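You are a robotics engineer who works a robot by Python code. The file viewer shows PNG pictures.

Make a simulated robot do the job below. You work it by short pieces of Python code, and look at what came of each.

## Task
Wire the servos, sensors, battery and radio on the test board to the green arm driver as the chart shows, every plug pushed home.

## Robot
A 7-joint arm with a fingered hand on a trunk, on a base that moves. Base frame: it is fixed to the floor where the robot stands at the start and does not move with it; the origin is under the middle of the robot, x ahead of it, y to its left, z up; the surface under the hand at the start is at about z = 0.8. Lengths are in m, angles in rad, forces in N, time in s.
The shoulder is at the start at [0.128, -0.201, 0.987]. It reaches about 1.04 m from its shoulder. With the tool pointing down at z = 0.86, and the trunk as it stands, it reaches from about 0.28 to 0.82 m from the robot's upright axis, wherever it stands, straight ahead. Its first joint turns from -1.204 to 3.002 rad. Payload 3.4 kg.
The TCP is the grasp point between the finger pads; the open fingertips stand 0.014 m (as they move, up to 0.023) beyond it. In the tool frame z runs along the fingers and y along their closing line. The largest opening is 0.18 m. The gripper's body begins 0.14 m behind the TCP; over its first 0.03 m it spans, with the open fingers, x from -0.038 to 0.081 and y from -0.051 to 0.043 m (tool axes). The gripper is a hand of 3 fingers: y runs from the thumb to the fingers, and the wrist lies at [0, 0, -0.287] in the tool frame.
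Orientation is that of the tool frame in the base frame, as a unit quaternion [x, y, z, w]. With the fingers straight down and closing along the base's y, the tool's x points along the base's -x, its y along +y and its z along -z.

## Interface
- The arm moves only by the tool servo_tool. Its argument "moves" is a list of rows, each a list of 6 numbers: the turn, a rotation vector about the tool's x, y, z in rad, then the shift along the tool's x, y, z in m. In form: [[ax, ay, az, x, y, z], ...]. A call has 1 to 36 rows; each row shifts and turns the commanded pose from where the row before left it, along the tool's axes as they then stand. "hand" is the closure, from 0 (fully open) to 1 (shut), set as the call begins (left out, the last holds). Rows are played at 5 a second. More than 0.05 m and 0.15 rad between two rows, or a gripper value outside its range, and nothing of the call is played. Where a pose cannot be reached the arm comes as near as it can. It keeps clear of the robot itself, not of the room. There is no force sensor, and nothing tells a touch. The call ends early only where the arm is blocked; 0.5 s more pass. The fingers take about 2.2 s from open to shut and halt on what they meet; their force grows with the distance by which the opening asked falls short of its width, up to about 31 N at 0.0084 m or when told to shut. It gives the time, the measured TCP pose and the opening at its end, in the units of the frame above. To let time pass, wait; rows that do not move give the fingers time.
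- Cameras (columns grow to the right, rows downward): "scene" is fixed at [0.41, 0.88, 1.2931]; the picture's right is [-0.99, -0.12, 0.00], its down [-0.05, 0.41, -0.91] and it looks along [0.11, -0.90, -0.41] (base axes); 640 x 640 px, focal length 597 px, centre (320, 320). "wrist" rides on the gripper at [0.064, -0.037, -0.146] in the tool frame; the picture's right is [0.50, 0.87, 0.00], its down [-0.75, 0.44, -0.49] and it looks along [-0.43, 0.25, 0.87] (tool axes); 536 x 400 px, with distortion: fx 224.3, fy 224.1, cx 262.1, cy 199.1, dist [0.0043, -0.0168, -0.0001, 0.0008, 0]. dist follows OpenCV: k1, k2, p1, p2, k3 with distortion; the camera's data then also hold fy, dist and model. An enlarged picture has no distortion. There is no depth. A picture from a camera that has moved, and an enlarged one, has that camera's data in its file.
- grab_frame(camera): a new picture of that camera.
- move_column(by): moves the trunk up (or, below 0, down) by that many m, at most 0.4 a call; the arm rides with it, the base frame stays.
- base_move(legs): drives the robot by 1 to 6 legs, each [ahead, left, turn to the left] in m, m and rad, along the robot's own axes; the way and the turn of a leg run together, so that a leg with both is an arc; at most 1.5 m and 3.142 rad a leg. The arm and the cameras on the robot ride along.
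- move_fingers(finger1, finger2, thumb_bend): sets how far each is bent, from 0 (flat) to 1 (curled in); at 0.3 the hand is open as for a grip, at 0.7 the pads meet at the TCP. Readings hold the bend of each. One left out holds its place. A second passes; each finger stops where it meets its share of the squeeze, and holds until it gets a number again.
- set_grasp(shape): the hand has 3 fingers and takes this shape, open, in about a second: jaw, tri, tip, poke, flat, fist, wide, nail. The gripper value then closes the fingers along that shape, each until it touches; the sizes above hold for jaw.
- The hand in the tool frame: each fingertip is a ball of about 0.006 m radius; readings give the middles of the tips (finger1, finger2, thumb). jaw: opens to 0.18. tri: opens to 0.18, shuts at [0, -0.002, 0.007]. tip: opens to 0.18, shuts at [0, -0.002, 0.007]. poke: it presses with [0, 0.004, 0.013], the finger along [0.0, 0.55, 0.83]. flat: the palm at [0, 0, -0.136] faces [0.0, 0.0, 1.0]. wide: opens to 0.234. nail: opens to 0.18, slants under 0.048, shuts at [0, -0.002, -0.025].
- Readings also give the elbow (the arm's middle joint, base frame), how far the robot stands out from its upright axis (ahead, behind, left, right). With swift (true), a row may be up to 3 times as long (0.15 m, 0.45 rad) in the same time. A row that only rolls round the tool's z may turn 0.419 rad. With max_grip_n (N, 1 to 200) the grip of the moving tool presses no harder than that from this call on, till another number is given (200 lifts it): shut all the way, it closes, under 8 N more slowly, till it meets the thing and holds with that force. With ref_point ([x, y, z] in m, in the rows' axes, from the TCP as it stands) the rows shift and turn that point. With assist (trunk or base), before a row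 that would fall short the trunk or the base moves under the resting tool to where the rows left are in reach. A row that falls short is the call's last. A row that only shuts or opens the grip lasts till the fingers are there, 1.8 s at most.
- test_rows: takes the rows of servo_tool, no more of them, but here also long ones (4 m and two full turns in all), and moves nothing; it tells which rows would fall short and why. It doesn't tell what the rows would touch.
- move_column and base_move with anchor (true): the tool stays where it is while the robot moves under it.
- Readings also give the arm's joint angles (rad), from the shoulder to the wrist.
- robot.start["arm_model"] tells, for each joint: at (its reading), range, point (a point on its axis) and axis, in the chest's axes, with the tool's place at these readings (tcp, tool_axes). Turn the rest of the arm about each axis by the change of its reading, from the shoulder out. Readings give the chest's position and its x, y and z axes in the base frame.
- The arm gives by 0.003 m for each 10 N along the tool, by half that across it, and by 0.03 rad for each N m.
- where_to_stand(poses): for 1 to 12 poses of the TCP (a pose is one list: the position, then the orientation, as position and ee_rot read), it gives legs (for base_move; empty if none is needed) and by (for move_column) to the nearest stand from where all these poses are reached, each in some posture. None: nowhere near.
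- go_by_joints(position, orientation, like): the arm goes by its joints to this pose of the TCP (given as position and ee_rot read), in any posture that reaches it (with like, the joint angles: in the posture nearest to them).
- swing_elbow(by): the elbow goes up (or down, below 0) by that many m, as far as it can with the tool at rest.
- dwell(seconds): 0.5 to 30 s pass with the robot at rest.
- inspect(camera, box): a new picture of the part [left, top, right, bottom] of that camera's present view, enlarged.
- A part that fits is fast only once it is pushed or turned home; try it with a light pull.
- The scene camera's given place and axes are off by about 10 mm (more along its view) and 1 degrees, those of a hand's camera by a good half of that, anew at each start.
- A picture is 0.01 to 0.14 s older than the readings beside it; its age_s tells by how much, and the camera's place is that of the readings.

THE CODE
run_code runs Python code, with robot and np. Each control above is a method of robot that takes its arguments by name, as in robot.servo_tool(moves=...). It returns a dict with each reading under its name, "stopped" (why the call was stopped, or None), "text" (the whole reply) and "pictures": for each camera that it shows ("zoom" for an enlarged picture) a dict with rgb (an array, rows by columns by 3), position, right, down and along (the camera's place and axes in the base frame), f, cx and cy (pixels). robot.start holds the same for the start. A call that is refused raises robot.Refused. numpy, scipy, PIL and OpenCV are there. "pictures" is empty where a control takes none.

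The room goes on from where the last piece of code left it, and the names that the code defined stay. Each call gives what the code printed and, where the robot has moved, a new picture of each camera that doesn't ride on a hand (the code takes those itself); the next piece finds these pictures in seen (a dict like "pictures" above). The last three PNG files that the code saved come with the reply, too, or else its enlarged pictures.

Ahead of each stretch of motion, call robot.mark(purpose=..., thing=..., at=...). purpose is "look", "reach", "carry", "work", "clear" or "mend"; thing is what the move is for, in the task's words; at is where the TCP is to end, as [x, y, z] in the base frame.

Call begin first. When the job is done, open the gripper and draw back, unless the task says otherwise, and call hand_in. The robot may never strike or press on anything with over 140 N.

Request:
begin()

```text
The code runs in /workdir/runs/start0.
clock: 0.0
position: [0.4356, -0.1722, 1.0884]
ee_rot: [0.001, 1.0, 0.0, 0.001]
finger_gap: 0.18
shape: jaw
bend: [0.3, 0.3, 0.3]
fingertips: [[0.0833, 0.0483, 0.0071], [-0.0822, 0.0478, 0.0072], [0.0001, -0.0963, 0.0075]]
joint angles: [2.841, 0.812, -1.663, 1.719, -0.843, 2.009, 2.615]
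elbow: [0.3095, -0.4571, 1.2107]
trunk travel left (down, up): [-0.1, 0.442]
robot x, y, heading: [-0.0025, 0.0009, -0.002]
stands out: [0.548, 0.256, 0.239, 0.538]
chest position: [0.1132, -0.0042, 0.9927]
chest axes: [[0.9297, 0.0016, -0.3684], [0.0, 1.0, 0.0043], [0.3684, -0.004, 0.9297]]
at 0 s; pictures: scene
```

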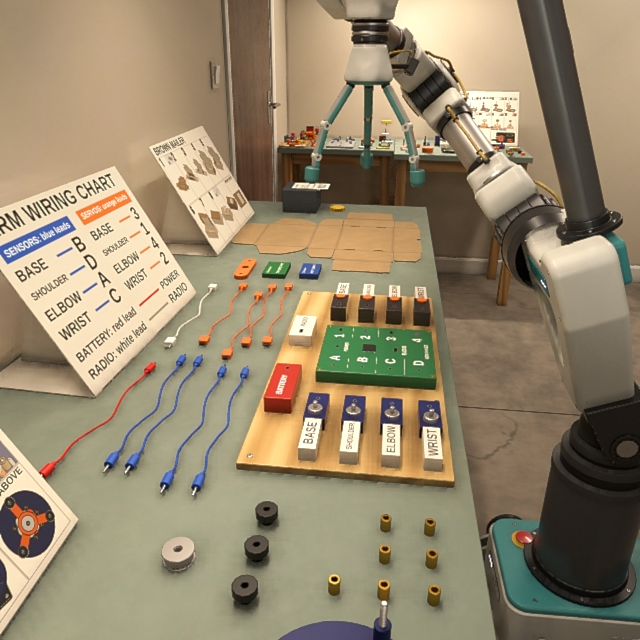

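```python
from PIL import Image
print(robot.start.keys())
print(robot.start['arm_model'])
def sv(p,name):
    Image.fromarray(p['rgb']).save(name)
r=robot.inspect(camera='scene',box=[0,160,220,400]); sv(r['pictures']['zoom'],'chart.png')
r=robot.inspect(camera='scene',box=[230,270,470,510]); sv(r['pictures']['zoom'],'board.png'); print({k:v for k,v in r['pictures']['zoom'].items() if k!='rgb'}, r['pictures']['zoom']['rgb'].shape)
r=robot.grab_frame(camera='wrist'); sv(r['pictures']['wrist'],'w.png'); print({k:v for k,v in r['pictures']['wrist'].items() if k!='rgb'})
print(r['text'])
```

```text
dict_keys(['stopped', 'text', 'clock', 'position', 'ee_rot', 'finger_gap', 'shape', 'bend', 'fingertips', 'joint angles', 'elbow', 'trunk travel left (down, up)', 'robot x, y, heading', 'stands out', 'chest position', 'chest axes', 'pictures', 'arm_model'])
{'at': [2.84157, 0.81175, -1.66295, 1.7188, -0.84212, 2.00887, 2.6152], 'range': [[-1.15192, 2.96706], [-0.40143, 2.56563], [-2.56563, 2.56563], [0.03491, 2.51327], [-2.86234, 2.86234], [-2.00713, 2.00713], [-3.00197, 3.00197]], 'point': [[0.0152, -0.1218, -0.0001], [0.015, -0.1967, 0.0002], [0.0381, -0.2802, 0.0765], [0.1013, -0.453, 0.2759], [0.1394, -0.3833, 0.3633], [0.1507, -0.16, 0.4762], [0.1711, -0.1604, 0.4251]], 'axis': [[-0.0016, -1.0, 0.004], [0.9567, -0.0027, -0.2912], [0.1992, -0.7232, 0.6613], [-0.9331, 0.0662, 0.3536], [0.2668, 0.7866, 0.5568], [-0.8012, 0.5021, -0.3254], [0.3718, -0.0082, -0.9283]], 'slides': [False, False, False, False, False, False, False], 'tcp': [0.2575, -0.1623, 0.2096], 'tool_axes': [[-0.9283, -0.0003, -0.3718], [0.0028, 1.0, -0.0077], [0.3718, -0.0082, -0.9283]]}
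{'position': array([0.41  , 0.88  , 1.2931]), 'right': array([-0.993 , -0.1181,  0.    ]), 'down': array([-0.0486,  0.4089, -0.9113]), 'along': array([ 0.1077, -0.9049, -0.4118]), 'f': 1591.1, 'cx': 240.0, 'cy': 133.3, 'age_s': 0.123} (640, 640, 3)
{'position': array([ 0.3705, -0.2094,  1.2349]), 'right': array([-0.5006,  0.8656,  0.0023]), 'down': array([0.755 , 0.4353, 0.4904]), 'along': array([ 0.4234,  0.2472, -0.8715]), 'f': 224.3, 'cx': 262.1, 'cy': 199.1, 'fy': 224.1, 'dist': array([ 0.0043, -0.0168, -0.0001,  0.0008,  0.    ]), 'model': 'radial', 'age_s': 0.109}
taken
at 0 s; pictures: chart.png, board.png, w.png
```

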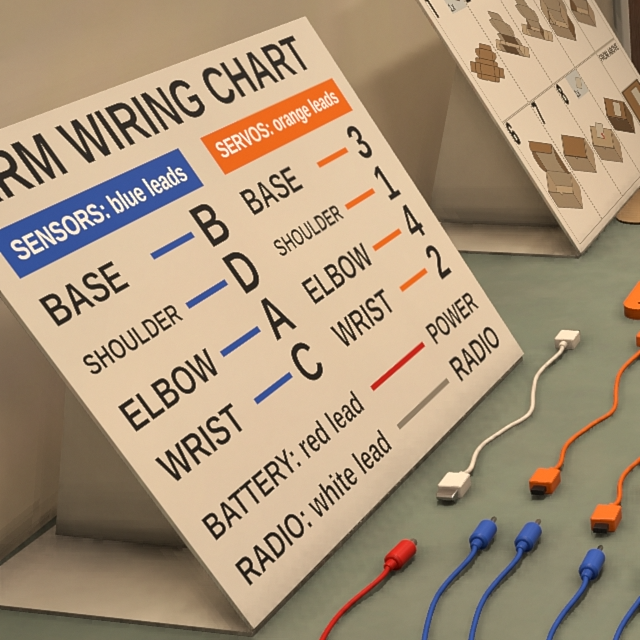

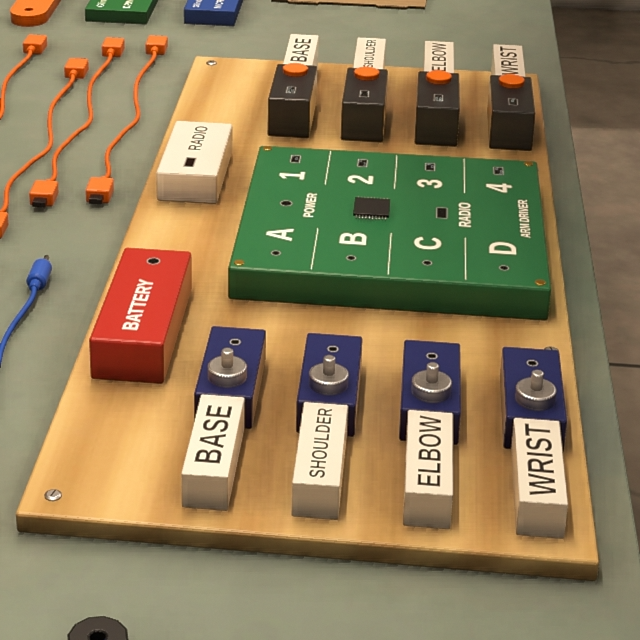

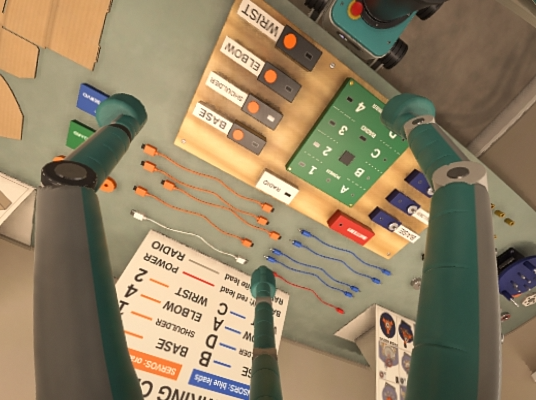

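```python
r=robot.inspect(camera='scene',box=[150,265,300,375]); sv(r['pictures']['zoom'],'a.png')
r=robot.inspect(camera='scene',box=[30,345,270,510]); sv(r['pictures']['zoom'],'b.png')
r=robot.inspect(camera='scene',box=[310,275,450,390]); sv(r['pictures']['zoom'],'c.png')
```

```text
at 0 s; pictures: a.png, b.png, c.png
```

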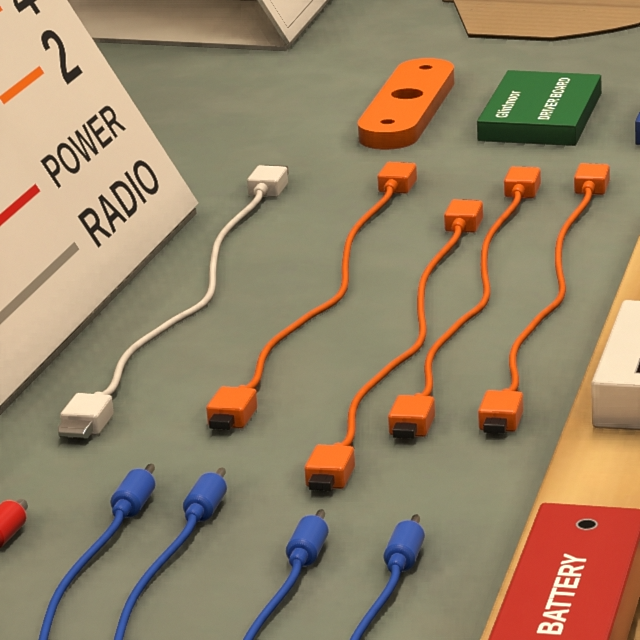

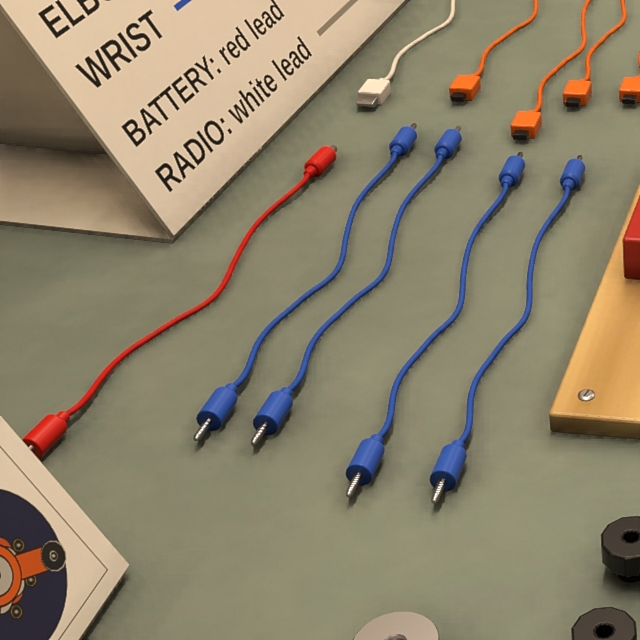

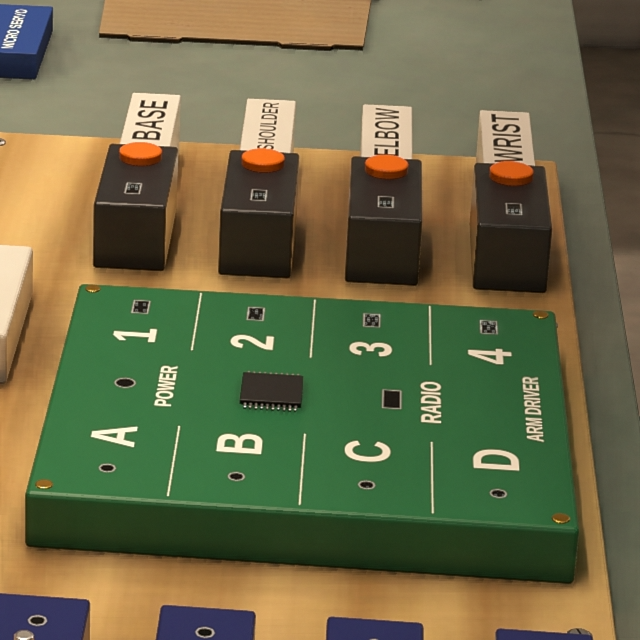

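```python
def zoom(cam,box,name=None):
    r=robot.inspect(camera=cam,box=[int(b) for b in box]); p=r['pictures']['zoom']
    if name: sv(p,name)
    return p
za=zoom('scene',[215,325,280,365],'a.png')
zb=zoom('scene',[330,295,380,345],'b.png')
zc=zoom('scene',[380,295,430,370],'c.png')
```

```text
at 0 s; pictures: a.png, b.png, c.png
```

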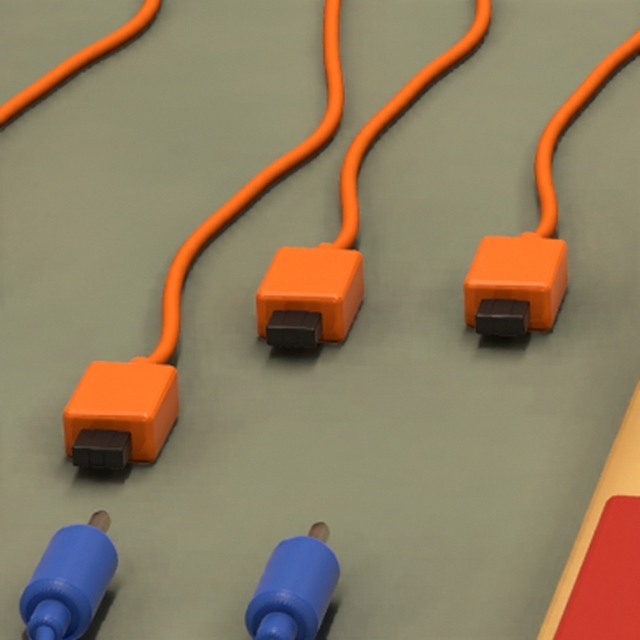

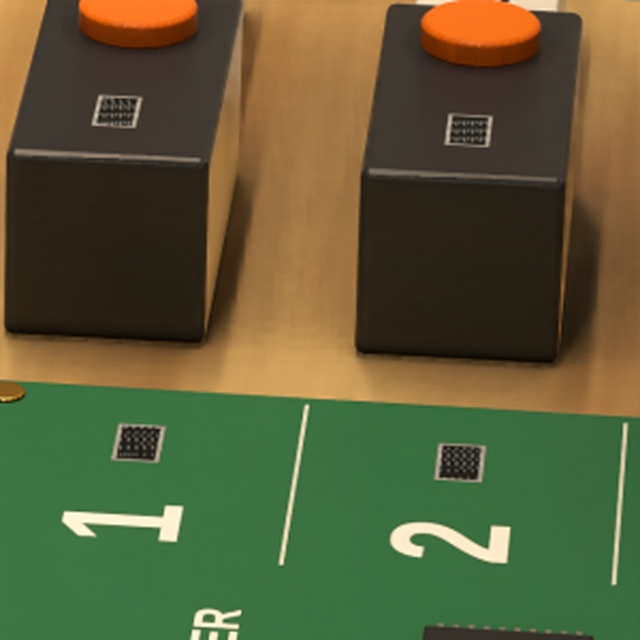

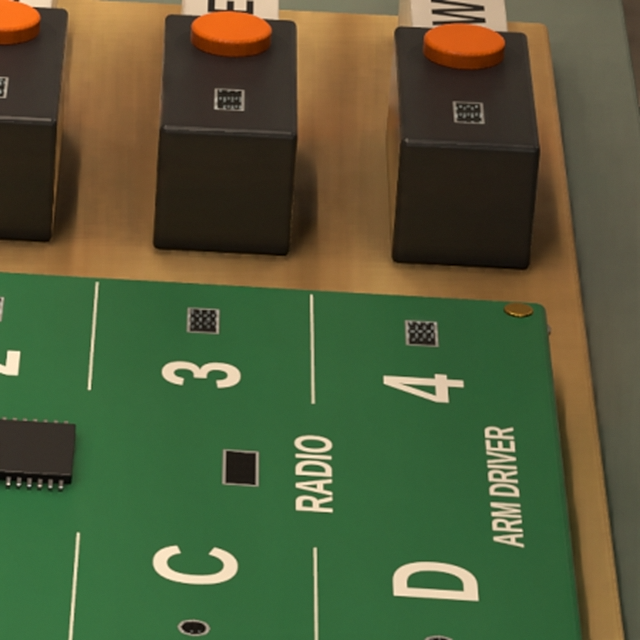

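```python
z1=zoom('wrist',[180,0,340,160],'a.png')
z2=zoom('wrist',[270,70,440,250],'b.png')
z3=zoom('wrist',[120,130,300,290],'c.png')
print({k:v for k,v in z1.items() if k!='rgb'},z1['rgb'].shape)
```

```text
{'position': array([ 0.3705, -0.2094,  1.2349]), 'right': array([-0.5006,  0.8656,  0.0023]), 'down': array([0.755 , 0.4353, 0.4904]), 'along': array([ 0.4234,  0.2472, -0.8715]), 'f': 546.4, 'cx': 273.6, 'cy': 490.8, 'age_s': 0.109} (396, 536, 3)
at 0 s; pictures: a.png, b.png, c.png
```

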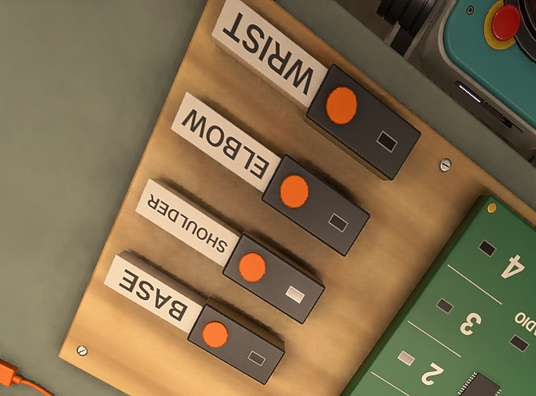

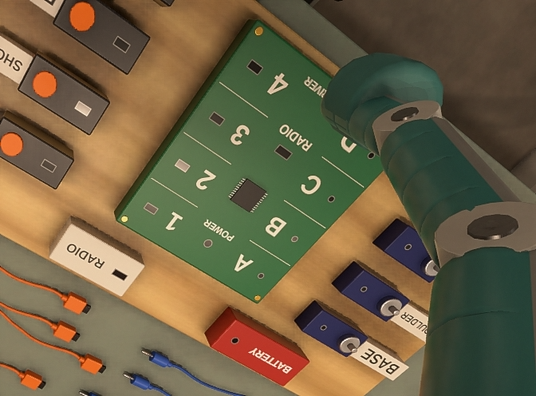

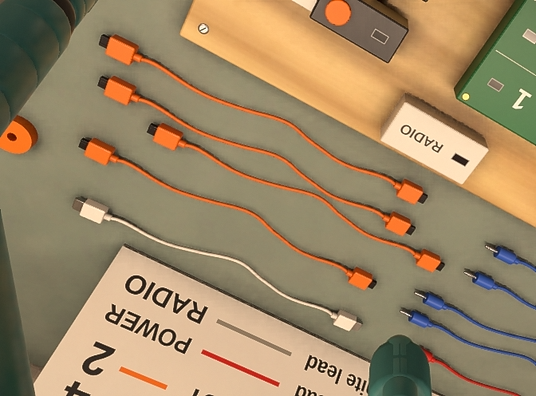

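```python
za=zoom('scene',[285,0,465,200],'a.png')
zb=zoom('scene',[295,110,435,200],'b.png')
zc=zoom('wrist',[30,80,190,230],'c.png')
```

```text
at 0 s; pictures: a.png, b.png, c.png
```

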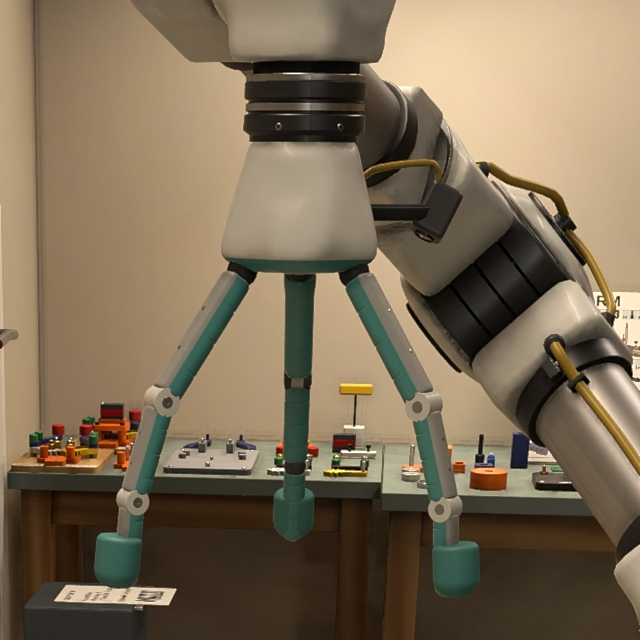

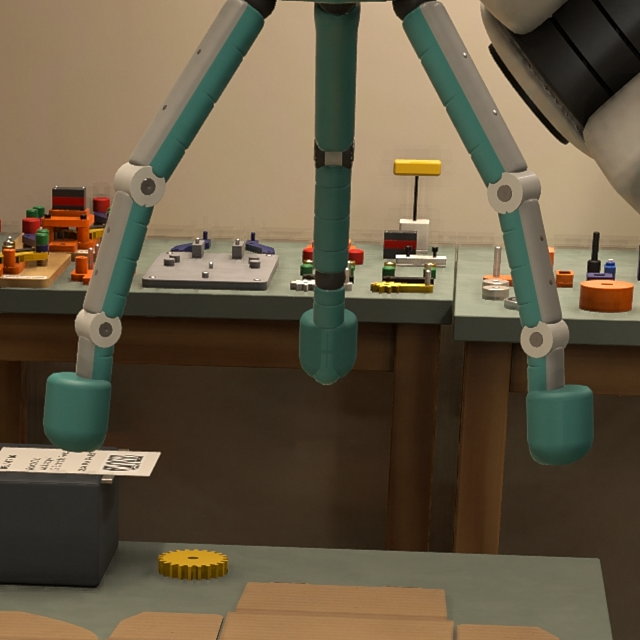

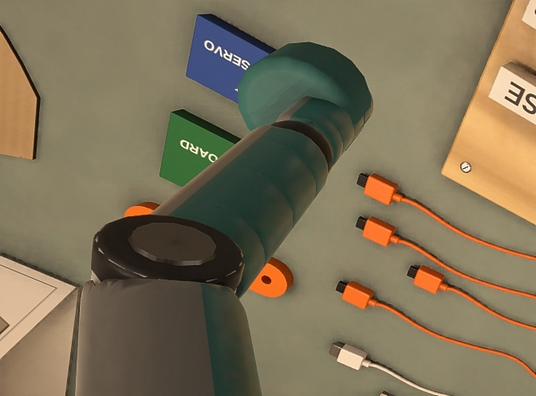

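```python
za=zoom('wrist',[225,255,305,315],'a.png')
zb=zoom('wrist',[365,85,455,155],'b.png')
zc=zoom('scene',[350,145,430,195],'c.png')
```

```text
at 0 s; pictures: a.png, b.png, c.png
```

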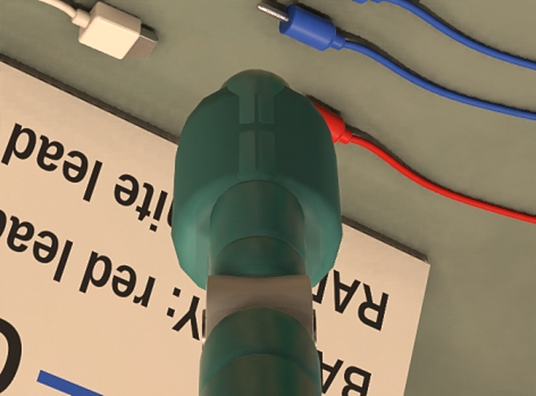

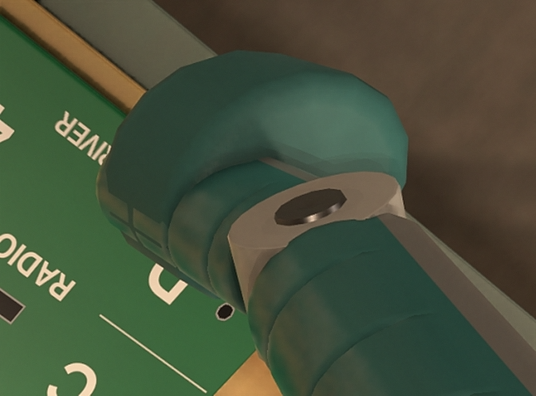

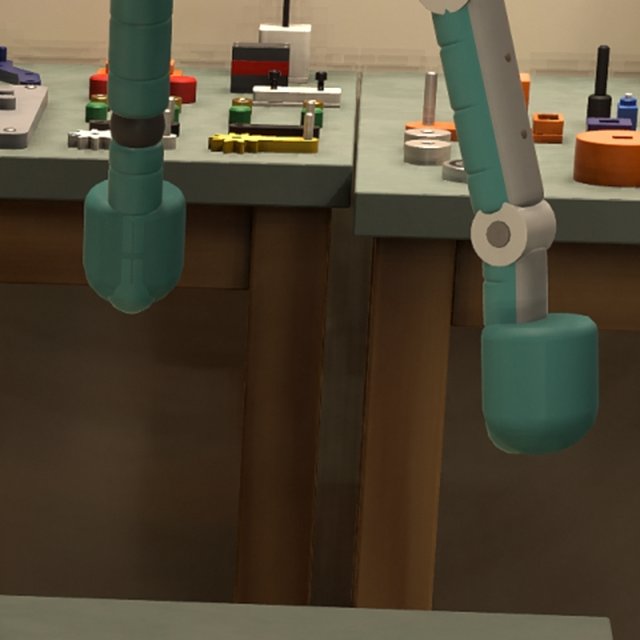

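```python
import numpy as np, cv2, pickle
from scipy.spatial.transform import Rotation as Rot
from scipy.optimize import least_squares
np.set_printoptions(precision=4,suppress=True,linewidth=160)
def ray(p,u,v):
    d=np.array(p['right'])*(u-p['cx'])/p['f']+np.array(p['down'])*(v-p['cy'])/p.get('fy',p['f'])+np.array(p['along'])
    return np.array(p['position']),d/np.linalg.norm(d)
def hit(p,u,v,z):
    o,d=ray(p,u,v); return o+d*(z-o[2])/d[2]
def tri(rays):
    A=np.zeros((3,3));b=np.zeros(3)
    for o,d in rays:
        M=np.eye(3)-np.outer(d,d);A+=M;b+=M@o
    x=np.linalg.solve(A,b)
    return x,[np.linalg.norm(np.cross(x-o,d)) for o,d in rays]
sb=zoom('scene',[230,270,470,510]); sc=zoom('scene',[310,275,450,390]); sa=zoom('scene',[150,265,300,375]); sl=zoom('scene',[30,345,270,510])
pairs={'sBASE':((sc,133,188),(z1,257,358)),'sSH':((sc,259,195),(z1,295,294)),'sEL':((sc,386,202),(z1,338,222)),'sWR':((sc,514,209),(z1,387,141)),
'1':((sc,141,307),(z2,151,208)),'2':((sc,256,314),(z2,182,166)),'3':((sc,372,320),(z2,217,119)),'4':((sc,488,327),(z2,255,67)),
'POWER':((sc,125,382),(z2,208,243)),'RADIO':((sc,392,399),(z2,283,152)),'A':((sc,107,468),(z2,261,276)),'B':((sc,236,476),(z2,294,239)),'C':((sc,366,485),(z2,331,199)),'D':((sc,498,493),(z2,371,155)),
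'batt':((sb,153,261),(z2,235,341)),'radio':((sb,190,162),(z2,120,274)),'screw':((sb,211,63),(z1,82,350)),
'o1n':((sa,501,408),(z3,411,191)),'o1f':((sa,592,177),(z3,122,49)),'o2n':((sa,412,412),(z3,398,223)),'o3n':((sa,330,464),(z3,428,260)),'o4n':((sa,232,404),(z3,361,277)),'wn':((sa,87,411),(z3,345,320)),'wf':((sa,268,180),(z3,93,210))}
for k,(a,b) in pairs.items():
    x,e=tri([ray(*a),ray(*b)]); print(k,x,np.round(e[0],4))
for k,(u,v) in dict(b1n=(450,463),b1f=(573,173),b2n=(365,460),b2f=(512,170),b3n=(274,409),b3f=(449,143),b4n=(218,406),b4f=(403,140),rf=(320,162),rn=(45,432)).items(): print(k,hit(sl,u,v,0.806))
for k,(u,v) in dict(BASE=(235,342),SH=(330,349),EL=(432,356),WR=(533,363)).items(): print(k,hit(sb,u,v,0.836))
for k,(u,v) in dict(c1=(17,531),c2=(600,578),c3=(197,57),c4=(537,74)).items(): print(k,hit(sb,u,v,0.80))
```

```text
sBASE [ 0.4841 -0.1646  0.8503] 0.0141
sSH [ 0.4321 -0.164   0.8519] 0.0133
sEL [ 0.3806 -0.1633  0.8534] 0.0125
sWR [ 0.3296 -0.1622  0.8549] 0.0115
1 [ 0.4735 -0.07    0.8412] 0.0128
2 [ 0.4299 -0.0698  0.8422] 0.0119
3 [ 0.386  -0.0694  0.8437] 0.0113
4 [ 0.3426 -0.0692  0.8445] 0.0109
POWER [ 0.4746 -0.0069  0.8406] 0.0121
RADIO [ 0.3789 -0.007   0.8423] 0.0106
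A [0.4758 0.057  0.8397] 0.0112
B [0.4319 0.0561 0.8402] 0.0106
C [0.388  0.0563 0.8408] 0.0101
D [0.3441 0.056  0.8415] 0.0094
batt [0.5449 0.0833 0.8424] 0.0115
radio [ 0.5421 -0.0564  0.8394] 0.0135
screw [ 0.5565 -0.2811  0.8184] 0.0161
o1n [ 0.6051 -0.0657  0.8102] 0.0145
o1f [ 0.6088 -0.3331  0.8104] 0.017
o2n [ 0.6421 -0.0577  0.8093] 0.0143
o3n [ 0.6655 -0.0092  0.8083] 0.0137
o4n [ 0.7199 -0.0558  0.8077] 0.0149
wn [ 0.78   -0.0423  0.8072] 0.0141
wf [ 0.7786 -0.3141  0.8052] 0.0164
b1n [0.6294 0.3096 0.806 ]
b1f [0.6363 0.0341 0.806 ]
b2n [0.6694 0.3122 0.806 ]
b2f [0.675  0.0348 0.806 ]
b3n [0.7268 0.2808 0.806 ]
b3f [0.7248 0.005  0.806 ]
b4n [0.755  0.2818 0.806 ]
b4f [0.7556 0.0045 0.806 ]
rf [0.7979 0.0391 0.806 ]
rn [0.8285 0.3106 0.806 ]
BASE [0.4999 0.148  0.836 ]
SH [0.4484 0.149  0.836 ]
EL [0.394  0.1495 0.836 ]
WR [0.3409 0.1501 0.836 ]
c1 [0.591  0.2739 0.8   ]
c2 [0.3134 0.2753 0.8   ]
c3 [ 0.5933 -0.3542  0.8   ]
c4 [ 0.311  -0.3496  0.8   ]
at 0 s; pictures: 021_zoom.png, 022_zoom.png, 023_zoom.png
```

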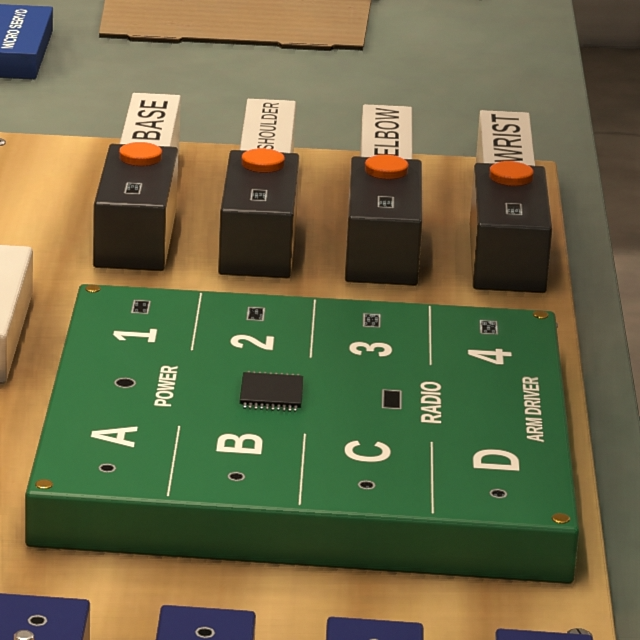

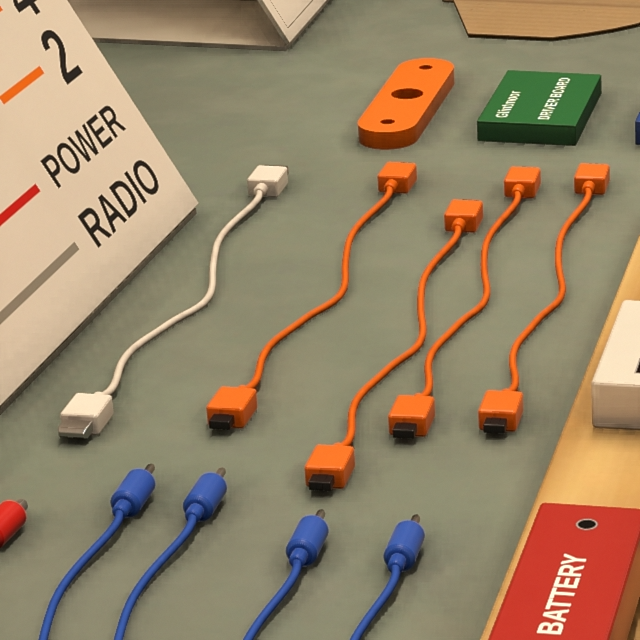

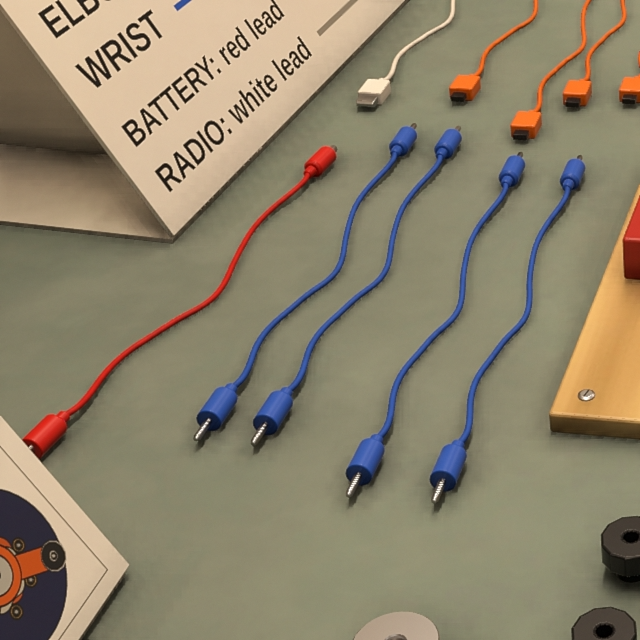

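```python
AM=robot.start['arm_model']
q0=np.array(AM['at']); PT=np.array(AM['point']); AX=np.array(AM['axis']); AX/=np.linalg.norm(AX,axis=1)[:,None]; RG=np.array(AM['range'])
TA=np.array(AM['tool_axes']); print(TA)
st=robot.start
CH=np.array(st['chest axes']); CP=np.array(st['chest position'])
print(CP+CH.T@np.array(AM['tcp']), CH.T@TA.T, Rot.from_quat(st['ee_rot']).as_matrix())
def fk(q,CP=CP,CH=CH):
    R=np.eye(3);t=np.zeros(3);pts=[];axs=[]
    for i in range(7):
        pts.append(R@PT[i]+t);axs.append(R@AX[i])
        Ri=Rot.from_rotvec(AX[i]*(q[i]-q0[i])).as_matrix()
        t=t+R@(PT[i]-Ri@PT[i]);R=R@Ri
    p=R@np.array(AM['tcp'])+t; Rt=R@TA.T
    return CP+CH.T@p, CH.T@Rt, CP+np.array(pts)@CH, np.array(axs)@CH
p,R,pts,axs=fk(q0);print(pts)
def pickR(head,el):
    # nose heading (deg), tool elevation (deg); thumb on top
    h=np.radians(head);e=np.radians(el);a=np.array([np.cos(h),np.sin(h),0]);u=np.array([0,0,1.])
    z=np.cos(e)*a-np.sin(e)*u; y=-(np.sin(e)*a+np.cos(e)*u)
    return np.column_stack([np.cross(y,z),y,z])
def insR(lean,phi):
    # hand body leans towards azimuth lean; thumb underneath
    h=np.radians(lean);e=np.radians(phi);u=np.array([np.cos(h),np.sin(h),0]);a=np.array([0,0,-1.])
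    z=np.cos(e)*a-np.sin(e)*u; y=-(np.sin(e)*a+np.cos(e)*u)
    return np.column_stack([np.cross(y,z),y,z])
def pose(p,R): return list(map(float,p))+list(map(float,Rot.from_matrix(R).as_quat()))
tests={'pick b1 +y':([0.62,0.30,0.807],pickR(90,45)),'pick b1 -y':([0.62,0.03,0.807],pickR(-90,45)),'pick red +y':([0.81,0.30,0.807],pickR(90,45)),'pick red -y':([0.78,0.04,0.807],pickR(-90,45)),
'pick o1':([0.605,-0.07,0.807],pickR(90,45)),'pick w':([0.78,-0.05,0.807],pickR(90,45)),'tail +x':([0.65,0.1,0.807],pickR(0,50)),'tail -y':([0.45,-0.35,0.807],pickR(-90,50)),'tail +y':([0.4,0.35,0.807],pickR(90,50))}
for nm,xy in dict(sB=(0.485,-0.165),sW=(0.33,-0.163),d4=(0.343,-0.07),nB=(0.487,0.15),nW=(0.331,0.15)).items():
    for l in (180,0,-90,90): tests[f'{nm} lean{l}']=([*xy,0.865],insR(l,35))
for k,(p,R) in tests.items():
    r=robot.where_to_stand(poses=[pose(p,R)]); print(k,r['text'][:200])
```

```text
[[-0.9283 -0.0003 -0.3718]
 [ 0.0028  1.     -0.0077]
 [ 0.3718 -0.0082 -0.9283]]
[ 0.4298 -0.1669  1.092 ] [[-1.     -0.0002  0.0037]
 [-0.0003  1.     -0.0039]
 [-0.0037 -0.0039 -1.    ]] [[-1.     0.002  0.002]
 [ 0.002  1.    -0.   ]
 [-0.002  0.    -1.   ]]
[[ 0.1273 -0.126   0.9865]
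 [ 0.1272 -0.2009  0.9865]
 [ 0.1768 -0.2846  1.0486]
 [ 0.309  -0.4581  1.2099]
 [ 0.3766 -0.3887  1.2775]
 [ 0.4287 -0.1659  1.3792]
 [ 0.4289 -0.166   1.3242]]
pick b1 +y legs: []
by: 0.0
pick b1 -y legs: [[0.075, 0.0, 0.0]]
by: 0.0
pick red +y legs: [[0.15, 0.0, 0.0]]
by: 0.0
pick red -y legs: [[0.075, 0.15, 0.0], [0.0, 0.0, 0.262]]
by: 0.0
pick o1 legs: []
by: 0.0
pick w legs: [[0.075, 0.0, 0.0]]
by: 0.0
tail +x legs: []
by: 0.0
tail -y legs: []
by: 0.0
tail +y legs: []
by: 0.0
sB lean180 legs: []
by: 0.1
sB lean0 legs: []
by: 0.0
sB lean-90 legs: []
by: 0.0
sB lean90 legs: []
by: 0.0
sW lean180 legs: [[-0.075, -0.075, 0.0]]
by: -0.1
sW lean0 legs: []
by: 0.0
sW lean-90 legs: []
by: 0.0
sW lean90 legs: []
by: 0.0
d4 lean180 legs: [[-0.075, -0.075, 0.0]]
by: 0.0
d4 lean0 legs: []
by: 0.0
d4 lean-90 legs: []
by: 0.0
d4 lean90 legs: []
by: 0.0
nB lean180 legs: []
by: 0.0
nB lean0 legs: [[0.075, 0.0, 0.0]]
by: 0.0
nB lean-90 legs: []
by: 0.0
nB lean90 legs: [[0.0, 0.075, 0.0]]
by: 0.0
nW lean180 legs: []
by: 0.0
nW lean0 legs: []
by: 0.0
nW lean-90 legs: []
by: 0.0
nW lean90 legs: []
by: 0.0
at 0 s; pictures: scene
```

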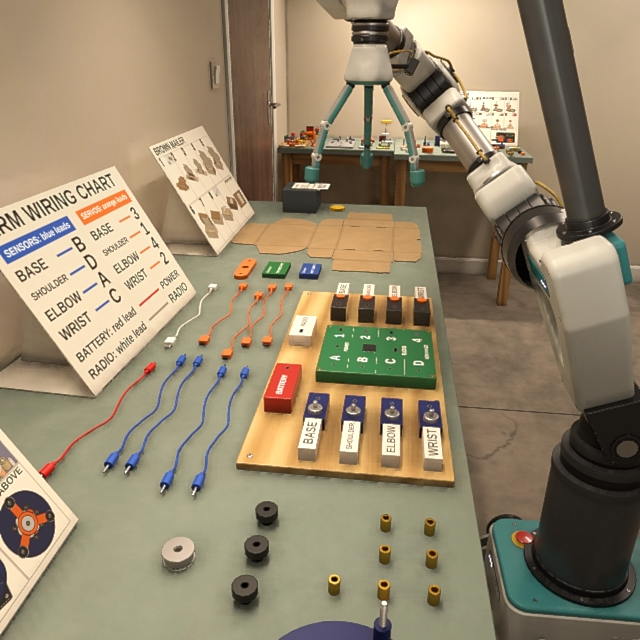

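```python
from scipy.ndimage import map_coordinates, gaussian_filter
from scipy.signal import fftconvolve
from PIL import ImageDraw
CAL={'scene':np.zeros(6),'wrist':np.zeros(6)}
def zoom(cam,box,name=None):
    r=robot.inspect(camera=cam,box=[int(round(b)) for b in box]); p=dict(r['pictures']['zoom']); p['cam']=cam
    if name: sv(p,name)
    return p
def grab(cam,name=None):
    r=robot.grab_frame(camera=cam); p=dict(r['pictures'][cam]); p['cam']=cam
    if name: sv(p,name)
    return p
def campose(p,cal=None):
    c=CAL[p['cam']] if cal is None else cal
    R=np.column_stack([p['right'],p['down'],p['along']]); U,_,Vt=np.linalg.svd(R); R=U@Vt
    o=np.array(p['position'])+R@c[:3]; R=R@Rot.from_rotvec(c[3:]).as_matrix()
    if 'fix' in p and cal is None:
        Rf,tf=p['fix']; o=Rf@o+tf; R=Rf@R
    return o,R
def proj(p,X,cal=None):
    o,R=campose(p,cal); c=(np.asarray(X,float)-o)@R
    x=c[...,0]/c[...,2]; y=c[...,1]/c[...,2]
    if 'dist' in p:
        k1,k2,p1,p2,_=p['dist']; r2=x*x+y*y; s=1+k1*r2+k2*r2*r2
        x,y=x*s+2*p1*x*y+p2*(r2+2*x*x), y*s+p1*(r2+2*y*y)+2*p2*x*y
    return np.stack([x*p['f']+p['cx'],y*p.get('fy',p['f'])+p['cy']],-1)
def ray(p,u,v):
    o,R=campose(p); x=(u-p['cx'])/p['f']; y=(v-p['cy'])/p.get('fy',p['f'])
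    if 'dist' in p:
        x,y=cv2.undistortPoints(np.array([[[x,y]]],float),np.eye(3),np.array(p['dist'],float))[0,0]
    d=R@np.array([x,y,1.]); return o,d/np.linalg.norm(d)
def sample(p,X,order=1):
    uv=proj(p,X)-0.5
    return np.stack([map_coordinates(p['rgb'][...,c].astype(float),[uv[...,1],uv[...,0]],order=order,mode='constant') for c in range(3)],-1)
def symc(p,X,half=0.009,res=0.0001,search=0.003,rx=0.0055,ry=0.0085):
    # centre of point symmetry on the level plane through X
    n=int((half+search)/res); g=np.arange(-n,n+1)*res
    G=np.stack([X[0]+g[:,None]+0*g[None],X[1]+g[None]+0*g[:,None],np.full((len(g),len(g)),X[2])],-1)
    im=sample(p,G); im=gaussian_filter(im,(2,2,0))
    a=int(rx/res);b=int(ry/res);s=int(search/res)
    def score(i,j):
        w=im[n+i-a:n+i+a+1,n+j-b:n+j+b+1]; w=w-w.mean((0,1))
        return (w*w[::-1,::-1]).sum()/((w*w).sum()+1e-9)*min(1,w.std()/6)
    best=max((score(i,j),i,j) for i in range(-s,s+1,4) for j in range(-s,s+1,4))
    best=max((score(i,j),i,j) for i in range(max(-s,best[1]-3),min(s,best[1]+3)+1) for j in range(max(-s,best[2]-3),min(s,best[2]+3)+1))
    Y=np.array([X[0]+best[1]*res,X[1]+best[2]*res,X[2]])
    return proj(p,Y),best[0],im[n+best[1]-a:n+best[1]+a+1,n+best[2]-b:n+best[2]+b+1]
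for p_ in (sa,sb,sc,sl): p_['cam']='scene'
for p_ in (z1,z2,z3): p_['cam']='wrist'
W0=grab('wrist'); S0=grab('scene')
names=['sBASE','sSH','sEL','sWR','1','2','3','4','POWER','RADIO','A','B','C','D','batt','radio','nBASE','nSH','nEL','nWR']
man=dict(pairs); man.update(nBASE=((sb,235,342),None),nSH=((sb,330,349),None),nEL=((sb,432,356),None),nWR=((sb,533,363),None))
OBS=[]; tiles=[]
def meta(p): return {k:v for k,v in p.items() if k!='rgb'}
for k in names:
    row=[]
    for m,full,hw in zip(man[k],(S0,W0),(40,30)):
        if m is None: row.append(np.zeros((111,171,3))); continue
        X=hit(*m,0.845); u,v=proj(full,X)
        z=zoom(full['cam'],[u-hw,v-hw*(1 if hw==40 else .75),u+hw,v+hw*(1 if hw==40 else .75)])
        uv,s,t=symc(z,X); row.append(t); OBS.append((k,meta(z),uv,0)); print(k,full['cam'],round(s,2),end=' | ')
    tiles.append(np.concatenate([cv2.resize(t,(171,111)) for t in row],1))
im=np.concatenate([np.concatenate(tiles[i*7:(i+1)*7]+[np.zeros((111,342,3))]*(7-len(tiles[i*7:(i+1)*7])),0) for i in range(3)],1)
Image.fromarray(im.astype(np.uint8)).save('a.png')
```

```text
sBASE scene 0.84 | sBASE wrist 0.97 | sSH scene 0.81 | sSH wrist 0.96 | sEL scene 0.72 | sEL wrist 0.96 | sWR scene 0.78 | sWR wrist 0.99 | 1 scene 0.88 | 1 wrist 0.96 | 2 scene 0.93 | 2 wrist 0.97 | 3 scene 0.81 | 3 wrist 0.98 | 4 scene 0.67 | 4 wrist 0.99 | POWER scene 1.0 | POWER wrist 0.97 | RADIO scene 0.98 | RADIO wrist 0.99 | A scene 0.99 | A wrist 0.98 | B scene 0.99 | B wrist 0.98 | C scene 0.97 | C wrist 0.98 | D scene 0.98 | D wrist 0.69 | batt scene 0.99 | batt wrist 1.0 | radio scene 1.0 | radio wrist 1.0 | nBASE scene 0.64 | nSH scene 0.67 | nEL scene 0.68 | nWR scene 0.63 |
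at 0 s; pictures: a.png
```

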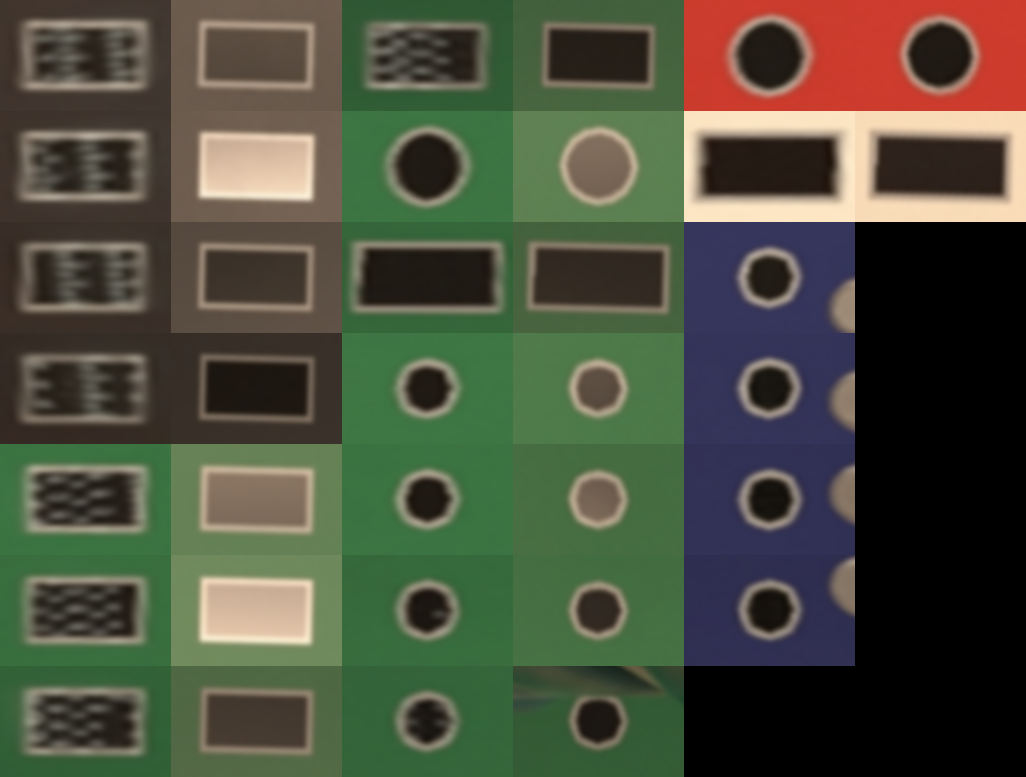

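```python
zt=zoom('scene',[356,155,380,179],'a.png'); zf=zoom('wrist',[244,258,284,288],'b.png')
R0=Rot.from_quat(st['ee_rot']).as_matrix(); P0=np.array(st['position'])
tipsW=P0+np.array(st['fingertips'])@R0.T
print(proj(zt,tipsW[2]),proj(zf,tipsW[1]), zt['f']*.006/np.linalg.norm(tipsW[2]-zt['position']), zf['f']*.006/np.linalg.norm(tipsW[1]-zf['position']))
r=robot.test_rows(moves=[[0,0,-3.1,0,0,0],[0.7,0,0,0,0,0.2]]); print(r)
```

```text
[486.3014 422.5083] [235.8075 214.4322] 49.03078474217234 72.45981227282057
{'stopped': None, 'text': 'every row is in reach\nfingertips at the last pose, as now bent (base frame): [[0.516, -0.206, 0.854], [0.35, -0.199, 0.854], [0.437, -0.093, 0.947]]', 'every row is in reach': '', 'fingertips at the last pose, as now bent (base frame)': [[0.516, -0.206, 0.854], [0.35, -0.199, 0.854], [0.437, -0.093, 0.947]], 'pictures': {}}
at 0 s; pictures: scene, a.png, b.png
```

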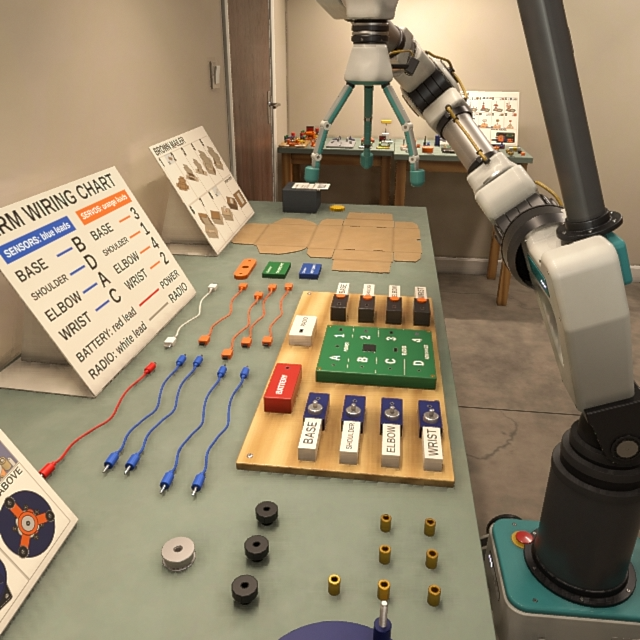

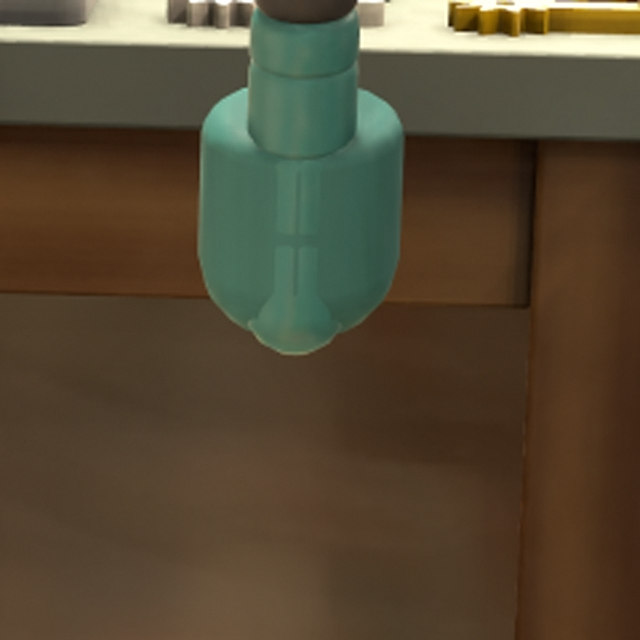

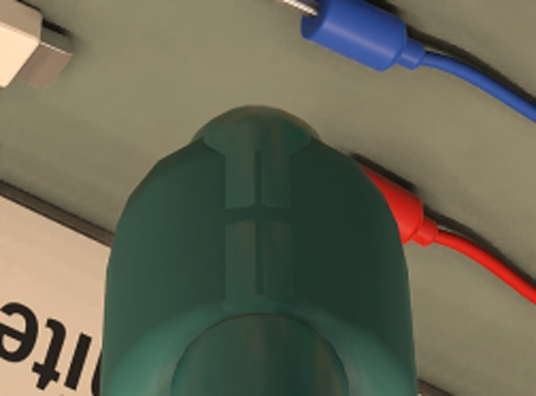

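```python
ANCH=[(meta(zt),tipsW[2],np.array([295,306.]),0.002),(meta(zf),tipsW[1],np.array([256,177.]),0.0008)]
OBS=[o for o in OBS if not(o[0]=='D' and o[1]['cam']=='wrist')]
BP0=np.array([0.41,-0.007,0.0, 0.044,0.063,0.842, 0.066,-0.03,0.0, 0.0,0.052,-0.157,0.853, 0.0,0.157,0.84, 0.135,0.09,0.842, 0.133,-0.05,0.84])
def board(b):
    cx,cy,psi,p,d,zd,px,rx,e,sx,ps,ys,zs,nx,yn,zn=b[:16]
    L={}
    for i,k in enumerate('1234'): L[k]=((1.5-i)*p,-d,zd)
    for i,k in enumerate('ABCD'): L[k]=((1.5-i)*p,d,zd)
    L['POWER']=(px,e,zd);L['RADIO']=(rx,e,zd)
    for i,k in enumerate(['BASE','SH','EL','WR']): L['s'+k]=(sx+(1.5-i)*ps,ys,zs); L['n'+k]=(nx+(1.5-i)*ps,yn,zn)
    L['batt']=b[16:19];L['radio']=b[19:22]
    c,s=np.cos(psi),np.sin(psi)
    return {k:np.array([cx+c*v[0]-s*v[1],cy+s*v[0]+c*v[1],v[2]]) for k,v in L.items()}
def bundle(verbose=True,sp=0.0005,sr=0.001):
    global BP,SK,VIEWFIX
    views=sorted({o[3] for o in OBS if o[1]['cam']=='wrist'})
    def res(x,parts=False):
        B=board(x[:22]); cal={'scene':x[22:28],'wrist':x[28:34]}; out=[]
        for k,m,uv,vi in OBS:
            c=cal[m['cam']]
            if m['cam']=='wrist': j=34+6*views.index(vi); c=c+x[j:j+6]
            dist=np.linalg.norm(B[k]-m['position'])
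            out.append((proj(m,B[k],c)-uv)/m['f']*dist/0.00015)
        for m,X,uv,s in ANCH:
            out.append((proj(m,X,cal[m['cam']])-uv)/m['f']*np.linalg.norm(X-m['position'])/s)
        if parts: return out
        out.append(x[22:25]/[.01,.01,.02]);out.append(x[25:28]/.0175);out.append(x[28:31]/.005);out.append(x[31:34]/.01)
        out.append((x[34:].reshape(-1,6)/[sp,sp,sp,sr,sr,sr]).ravel())
        return np.concatenate(out)
    x0=np.concatenate([BP0,CAL['scene'],CAL['wrist'],np.zeros(6*len(views))])
    s=least_squares(res,x0,x_scale=0.001,loss='soft_l1',f_scale=2)
    x=s.x; BP=x[:22]; CAL['scene']=x[22:28]; CAL['wrist']=x[28:34]; SK=board(BP); VIEWFIX=dict(zip(views,x[34:].reshape(-1,6)))
    sd=np.sqrt(np.diag(np.linalg.inv(s.jac.T@s.jac)))
    if verbose:
        print('board',BP,'\nsd',sd[:22]);print('scene',CAL['scene'],sd[22:28]);print('wrist',CAL['wrist'],sd[28:34])
        o=res(x,True); print('rms',np.sqrt(np.mean(np.square(o))),'worst',[(OBS[i][0],OBS[i][3],OBS[i][1]['cam'],np.round(o[i],1)) for i in np.argsort([-np.linalg.norm(a) for a in o[:len(OBS)]])[:4]],'anch',o[len(OBS):]); print(VIEWFIX)
bundle()
for k in names: print(k,SK[k])
for k,(a,b) in pairs.items():
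    if k in names: continue
    x,e=tri([ray(*a),ray(*b)]); print(k,x,np.round(e[0],4))
```

```text
board [ 0.4    -0.002  -0.0217  0.0442  0.0641  0.8335  0.0662 -0.0301 -0.      0.      0.0522 -0.1603  0.8415 -0.      0.1602  0.8315  0.1344  0.0902  0.8376
  0.1345 -0.05    0.8336] 
sd [0.0019 0.0027 0.0061 0.0007 0.001  0.0047 0.001  0.0005 0.0001 0.0001 0.0008 0.0024 0.0045 0.0001 0.0027 0.0047 0.002  0.0014 0.0046 0.002  0.0008 0.0047]
scene [ 0.0002  0.0031  0.0045 -0.0081  0.0197  0.0017] [0.0065 0.0046 0.015  0.0013 0.0056 0.0026]
wrist [-0.0022  0.0022 -0.0013 -0.001   0.0023 -0.0022] [0.0013 0.0012 0.0028 0.0023 0.0041 0.0055]
rms 0.20053672374042678 worst [('sSH', 0, 'wrist', array([ 0.6, -0. ])), ('sEL', 0, 'wrist', array([-0.5,  0.2])), ('1', 0, 'scene', array([0.2, 0.5])), ('4', 0, 'wrist', array([ 0.3, -0.4]))] anch [array([0.0731, 0.0659]), array([-0.0812,  0.0845])]
{0: array([ 0., -0., -0.,  0.,  0., -0.])}
sBASE [ 0.4748 -0.164   0.8415]
sSH [ 0.4227 -0.1629  0.8415]
sEL [ 0.3705 -0.1617  0.8415]
sWR [ 0.3183 -0.1606  0.8415]
1 [ 0.4649 -0.0676  0.8335]
2 [ 0.4207 -0.0666  0.8335]
3 [ 0.3766 -0.0656  0.8335]
4 [ 0.3324 -0.0647  0.8335]
POWER [ 0.4663 -0.0035  0.8335]
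RADIO [ 0.3699 -0.0014  0.8335]
A [0.4676 0.0607 0.8335]
B [0.4235 0.0616 0.8335]
C [0.3794 0.0626 0.8335]
D [0.3352 0.0635 0.8335]
batt [0.5364 0.0853 0.8376]
radio [ 0.5334 -0.0549  0.8336]
nBASE [0.4818 0.1564 0.8315]
nSH [0.4296 0.1576 0.8315]
nEL [0.3774 0.1587 0.8315]
nWR [0.3252 0.1598 0.8315]
screw [ 0.5458 -0.2815  0.811 ] 0.0002
o1n [ 0.5953 -0.065   0.8054] 0.0007
o1f [ 0.5969 -0.3327  0.8047] 0.0003
o2n [ 0.6319 -0.0573  0.8054] 0.0006
o3n [ 0.6553 -0.0091  0.8049] 0.0003
o4n [ 0.7083 -0.0561  0.805 ] 0.001
wn [ 0.7673 -0.0431  0.8054] 0.0003
wf [ 0.7621 -0.3113  0.8041] 0.0001
at 0 s; pictures: none, as the robot has not moved
```

```python
NOM={3:0.044,4:0.064,6:0.066,7:-0.030,8:0,9:0,10:0.052,11:-0.16,13:0,14:0.16,16:0.134,17:0.09,19:0.134,20:-0.05}
_board=board
def board(b):
    b=np.array(b)
    for i,v in NOM.items(): b[i]=v
    return _board(b)
def bundle(verbose=True,sp=0.0005,sr=0.001):
    global BP,SK,VIEWFIX
    views=sorted({o[3] for o in OBS if o[1]['cam']=='wrist'})
    def res(x,parts=False):
        B=board(x[:22]); cal={'scene':x[22:28],'wrist':x[28:34]}; out=[]
        for k,m,uv,vi in OBS:
            c=cal[m['cam']]
            if m['cam']=='wrist': j=34+6*views.index(vi); c=c+x[j:j+6]
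            dist=np.linalg.norm(B[k]-m['position'])
            out.append((proj(m,B[k],c)-uv)/m['f']*dist/0.00015)
        for m,X,uv,s in ANCH:
            out.append((proj(m,X,cal[m['cam']])-uv)/m['f']*np.linalg.norm(X-m['position'])/s)
        if parts: return out
        out.append(x[22:25]/[.01,.01,.02]);out.append(x[25:28]/.0175);out.append(x[28:31]/.005);out.append(x[31:34]/.01)
        out.append((x[34:].reshape(-1,6)/[sp,sp,sp,sr,sr,sr]).ravel()); out.append(np.array([(x[i]-v)/.001 for i,v in NOM.items()]))
        return np.concatenate(out)
    x0=np.concatenate([BP,CAL['scene'],CAL['wrist'],np.zeros(6*len(views))])
    s=least_squares(res,x0,x_scale=0.001,loss='soft_l1',f_scale=2)
    x=s.x; BP=x[:22]; CAL['scene']=x[22:28]; CAL['wrist']=x[28:34]; SK=board(BP); VIEWFIX=dict(zip(views,x[34:].reshape(-1,6)))
    sd=np.sqrt(np.diag(np.linalg.inv(s.jac.T@s.jac)))
    if verbose:
        I=[0,1,2,5,12,15,18,21]
        print('board',BP[I],'sd',sd[I]);print('scene',CAL['scene'],sd[22:28]);print('wrist',CAL['wrist'],sd[28:34])
        o=res(x,True); print('rms',np.sqrt(np.mean(np.square(o))),'worst',[(OBS[i][0],OBS[i][3],OBS[i][1]['cam'],np.round(o[i],1)) for i in np.argsort([-np.linalg.norm(a) for a in o[:len(OBS)]])[:4]],'anch',o[len(OBS):]); print(VIEWFIX)
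bundle()
def ortho(p,x0,x1,y0,y1,z,res,name=None,grid=0.05):
    # top view: picture up = +x, picture left = +y
    xs=np.arange(x1,x0,-res); ys=np.arange(y1,y0,-res)
    G=np.stack([xs[:,None]+0*ys[None],ys[None]+0*xs[:,None],np.full((len(xs),len(ys)),z)],-1)
    im=Image.fromarray(sample(p,G).astype(np.uint8)); d=ImageDraw.Draw(im)
    if grid:
        for x in np.arange(np.ceil(x0/grid)*grid,x1,grid):
            d.text((2,(x1-x)/res),f'{x:.3f}',fill=(255,255,0))
            for y in np.arange(np.ceil(y0/grid)*grid,y1,grid):
                u,v=(y1-y)/res,(x1-x)/res; d.line([u-3,v,u+3,v],fill=(255,255,255)); d.line([u,v-3,u,v+3],fill=(255,255,255))
        for y in np.arange(np.ceil(y0/grid)*grid,y1,grid): d.text(((y1-y)/res,2),f'{y:.3f}',fill=(255,255,0))
    if name: im.save(name)
    return im
ortho(S0,0.22,1.0,-0.62,0.55,0.802,0.001,'a.png')
zb1=zoom('scene',[180,460,220,500],'b.png')
zo=zoom('wrist',[230,210,290,255],'c.png')
```

```text
board [ 0.4002 -0.0017 -0.0219  0.8346  0.8426  0.8326  0.8387  0.8346] sd [0.0017 0.0014 0.006  0.0013 0.0013 0.0014 0.0014 0.0013]
scene [ 0.0002  0.0033  0.0072 -0.0072  0.02    0.0017] [0.0065 0.0017 0.0011 0.0009 0.0055 0.0026]
wrist [-0.0026  0.0024 -0.0006 -0.0012  0.0045 -0.001 ] [0.0013 0.001  0.0018 0.0018 0.0034 0.0054]
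rms 0.260315496906095 worst [('RADIO', 0, 'wrist', array([-0.4,  0.6])), ('POWER', 0, 'wrist', array([0.7, 0.1])), ('sBASE', 0, 'wrist', array([-0.7, -0.1])), ('1', 0, 'scene', array([0.3, 0.6]))] anch [array([0.0525, 0.1378]), array([-0.0961,  0.0923])]
{0: array([ 0.    , -0.    ,  0.    ,  0.    ,  0.0001, -0.    ])}
at 0 s; pictures: a.png, b.png, c.png
```

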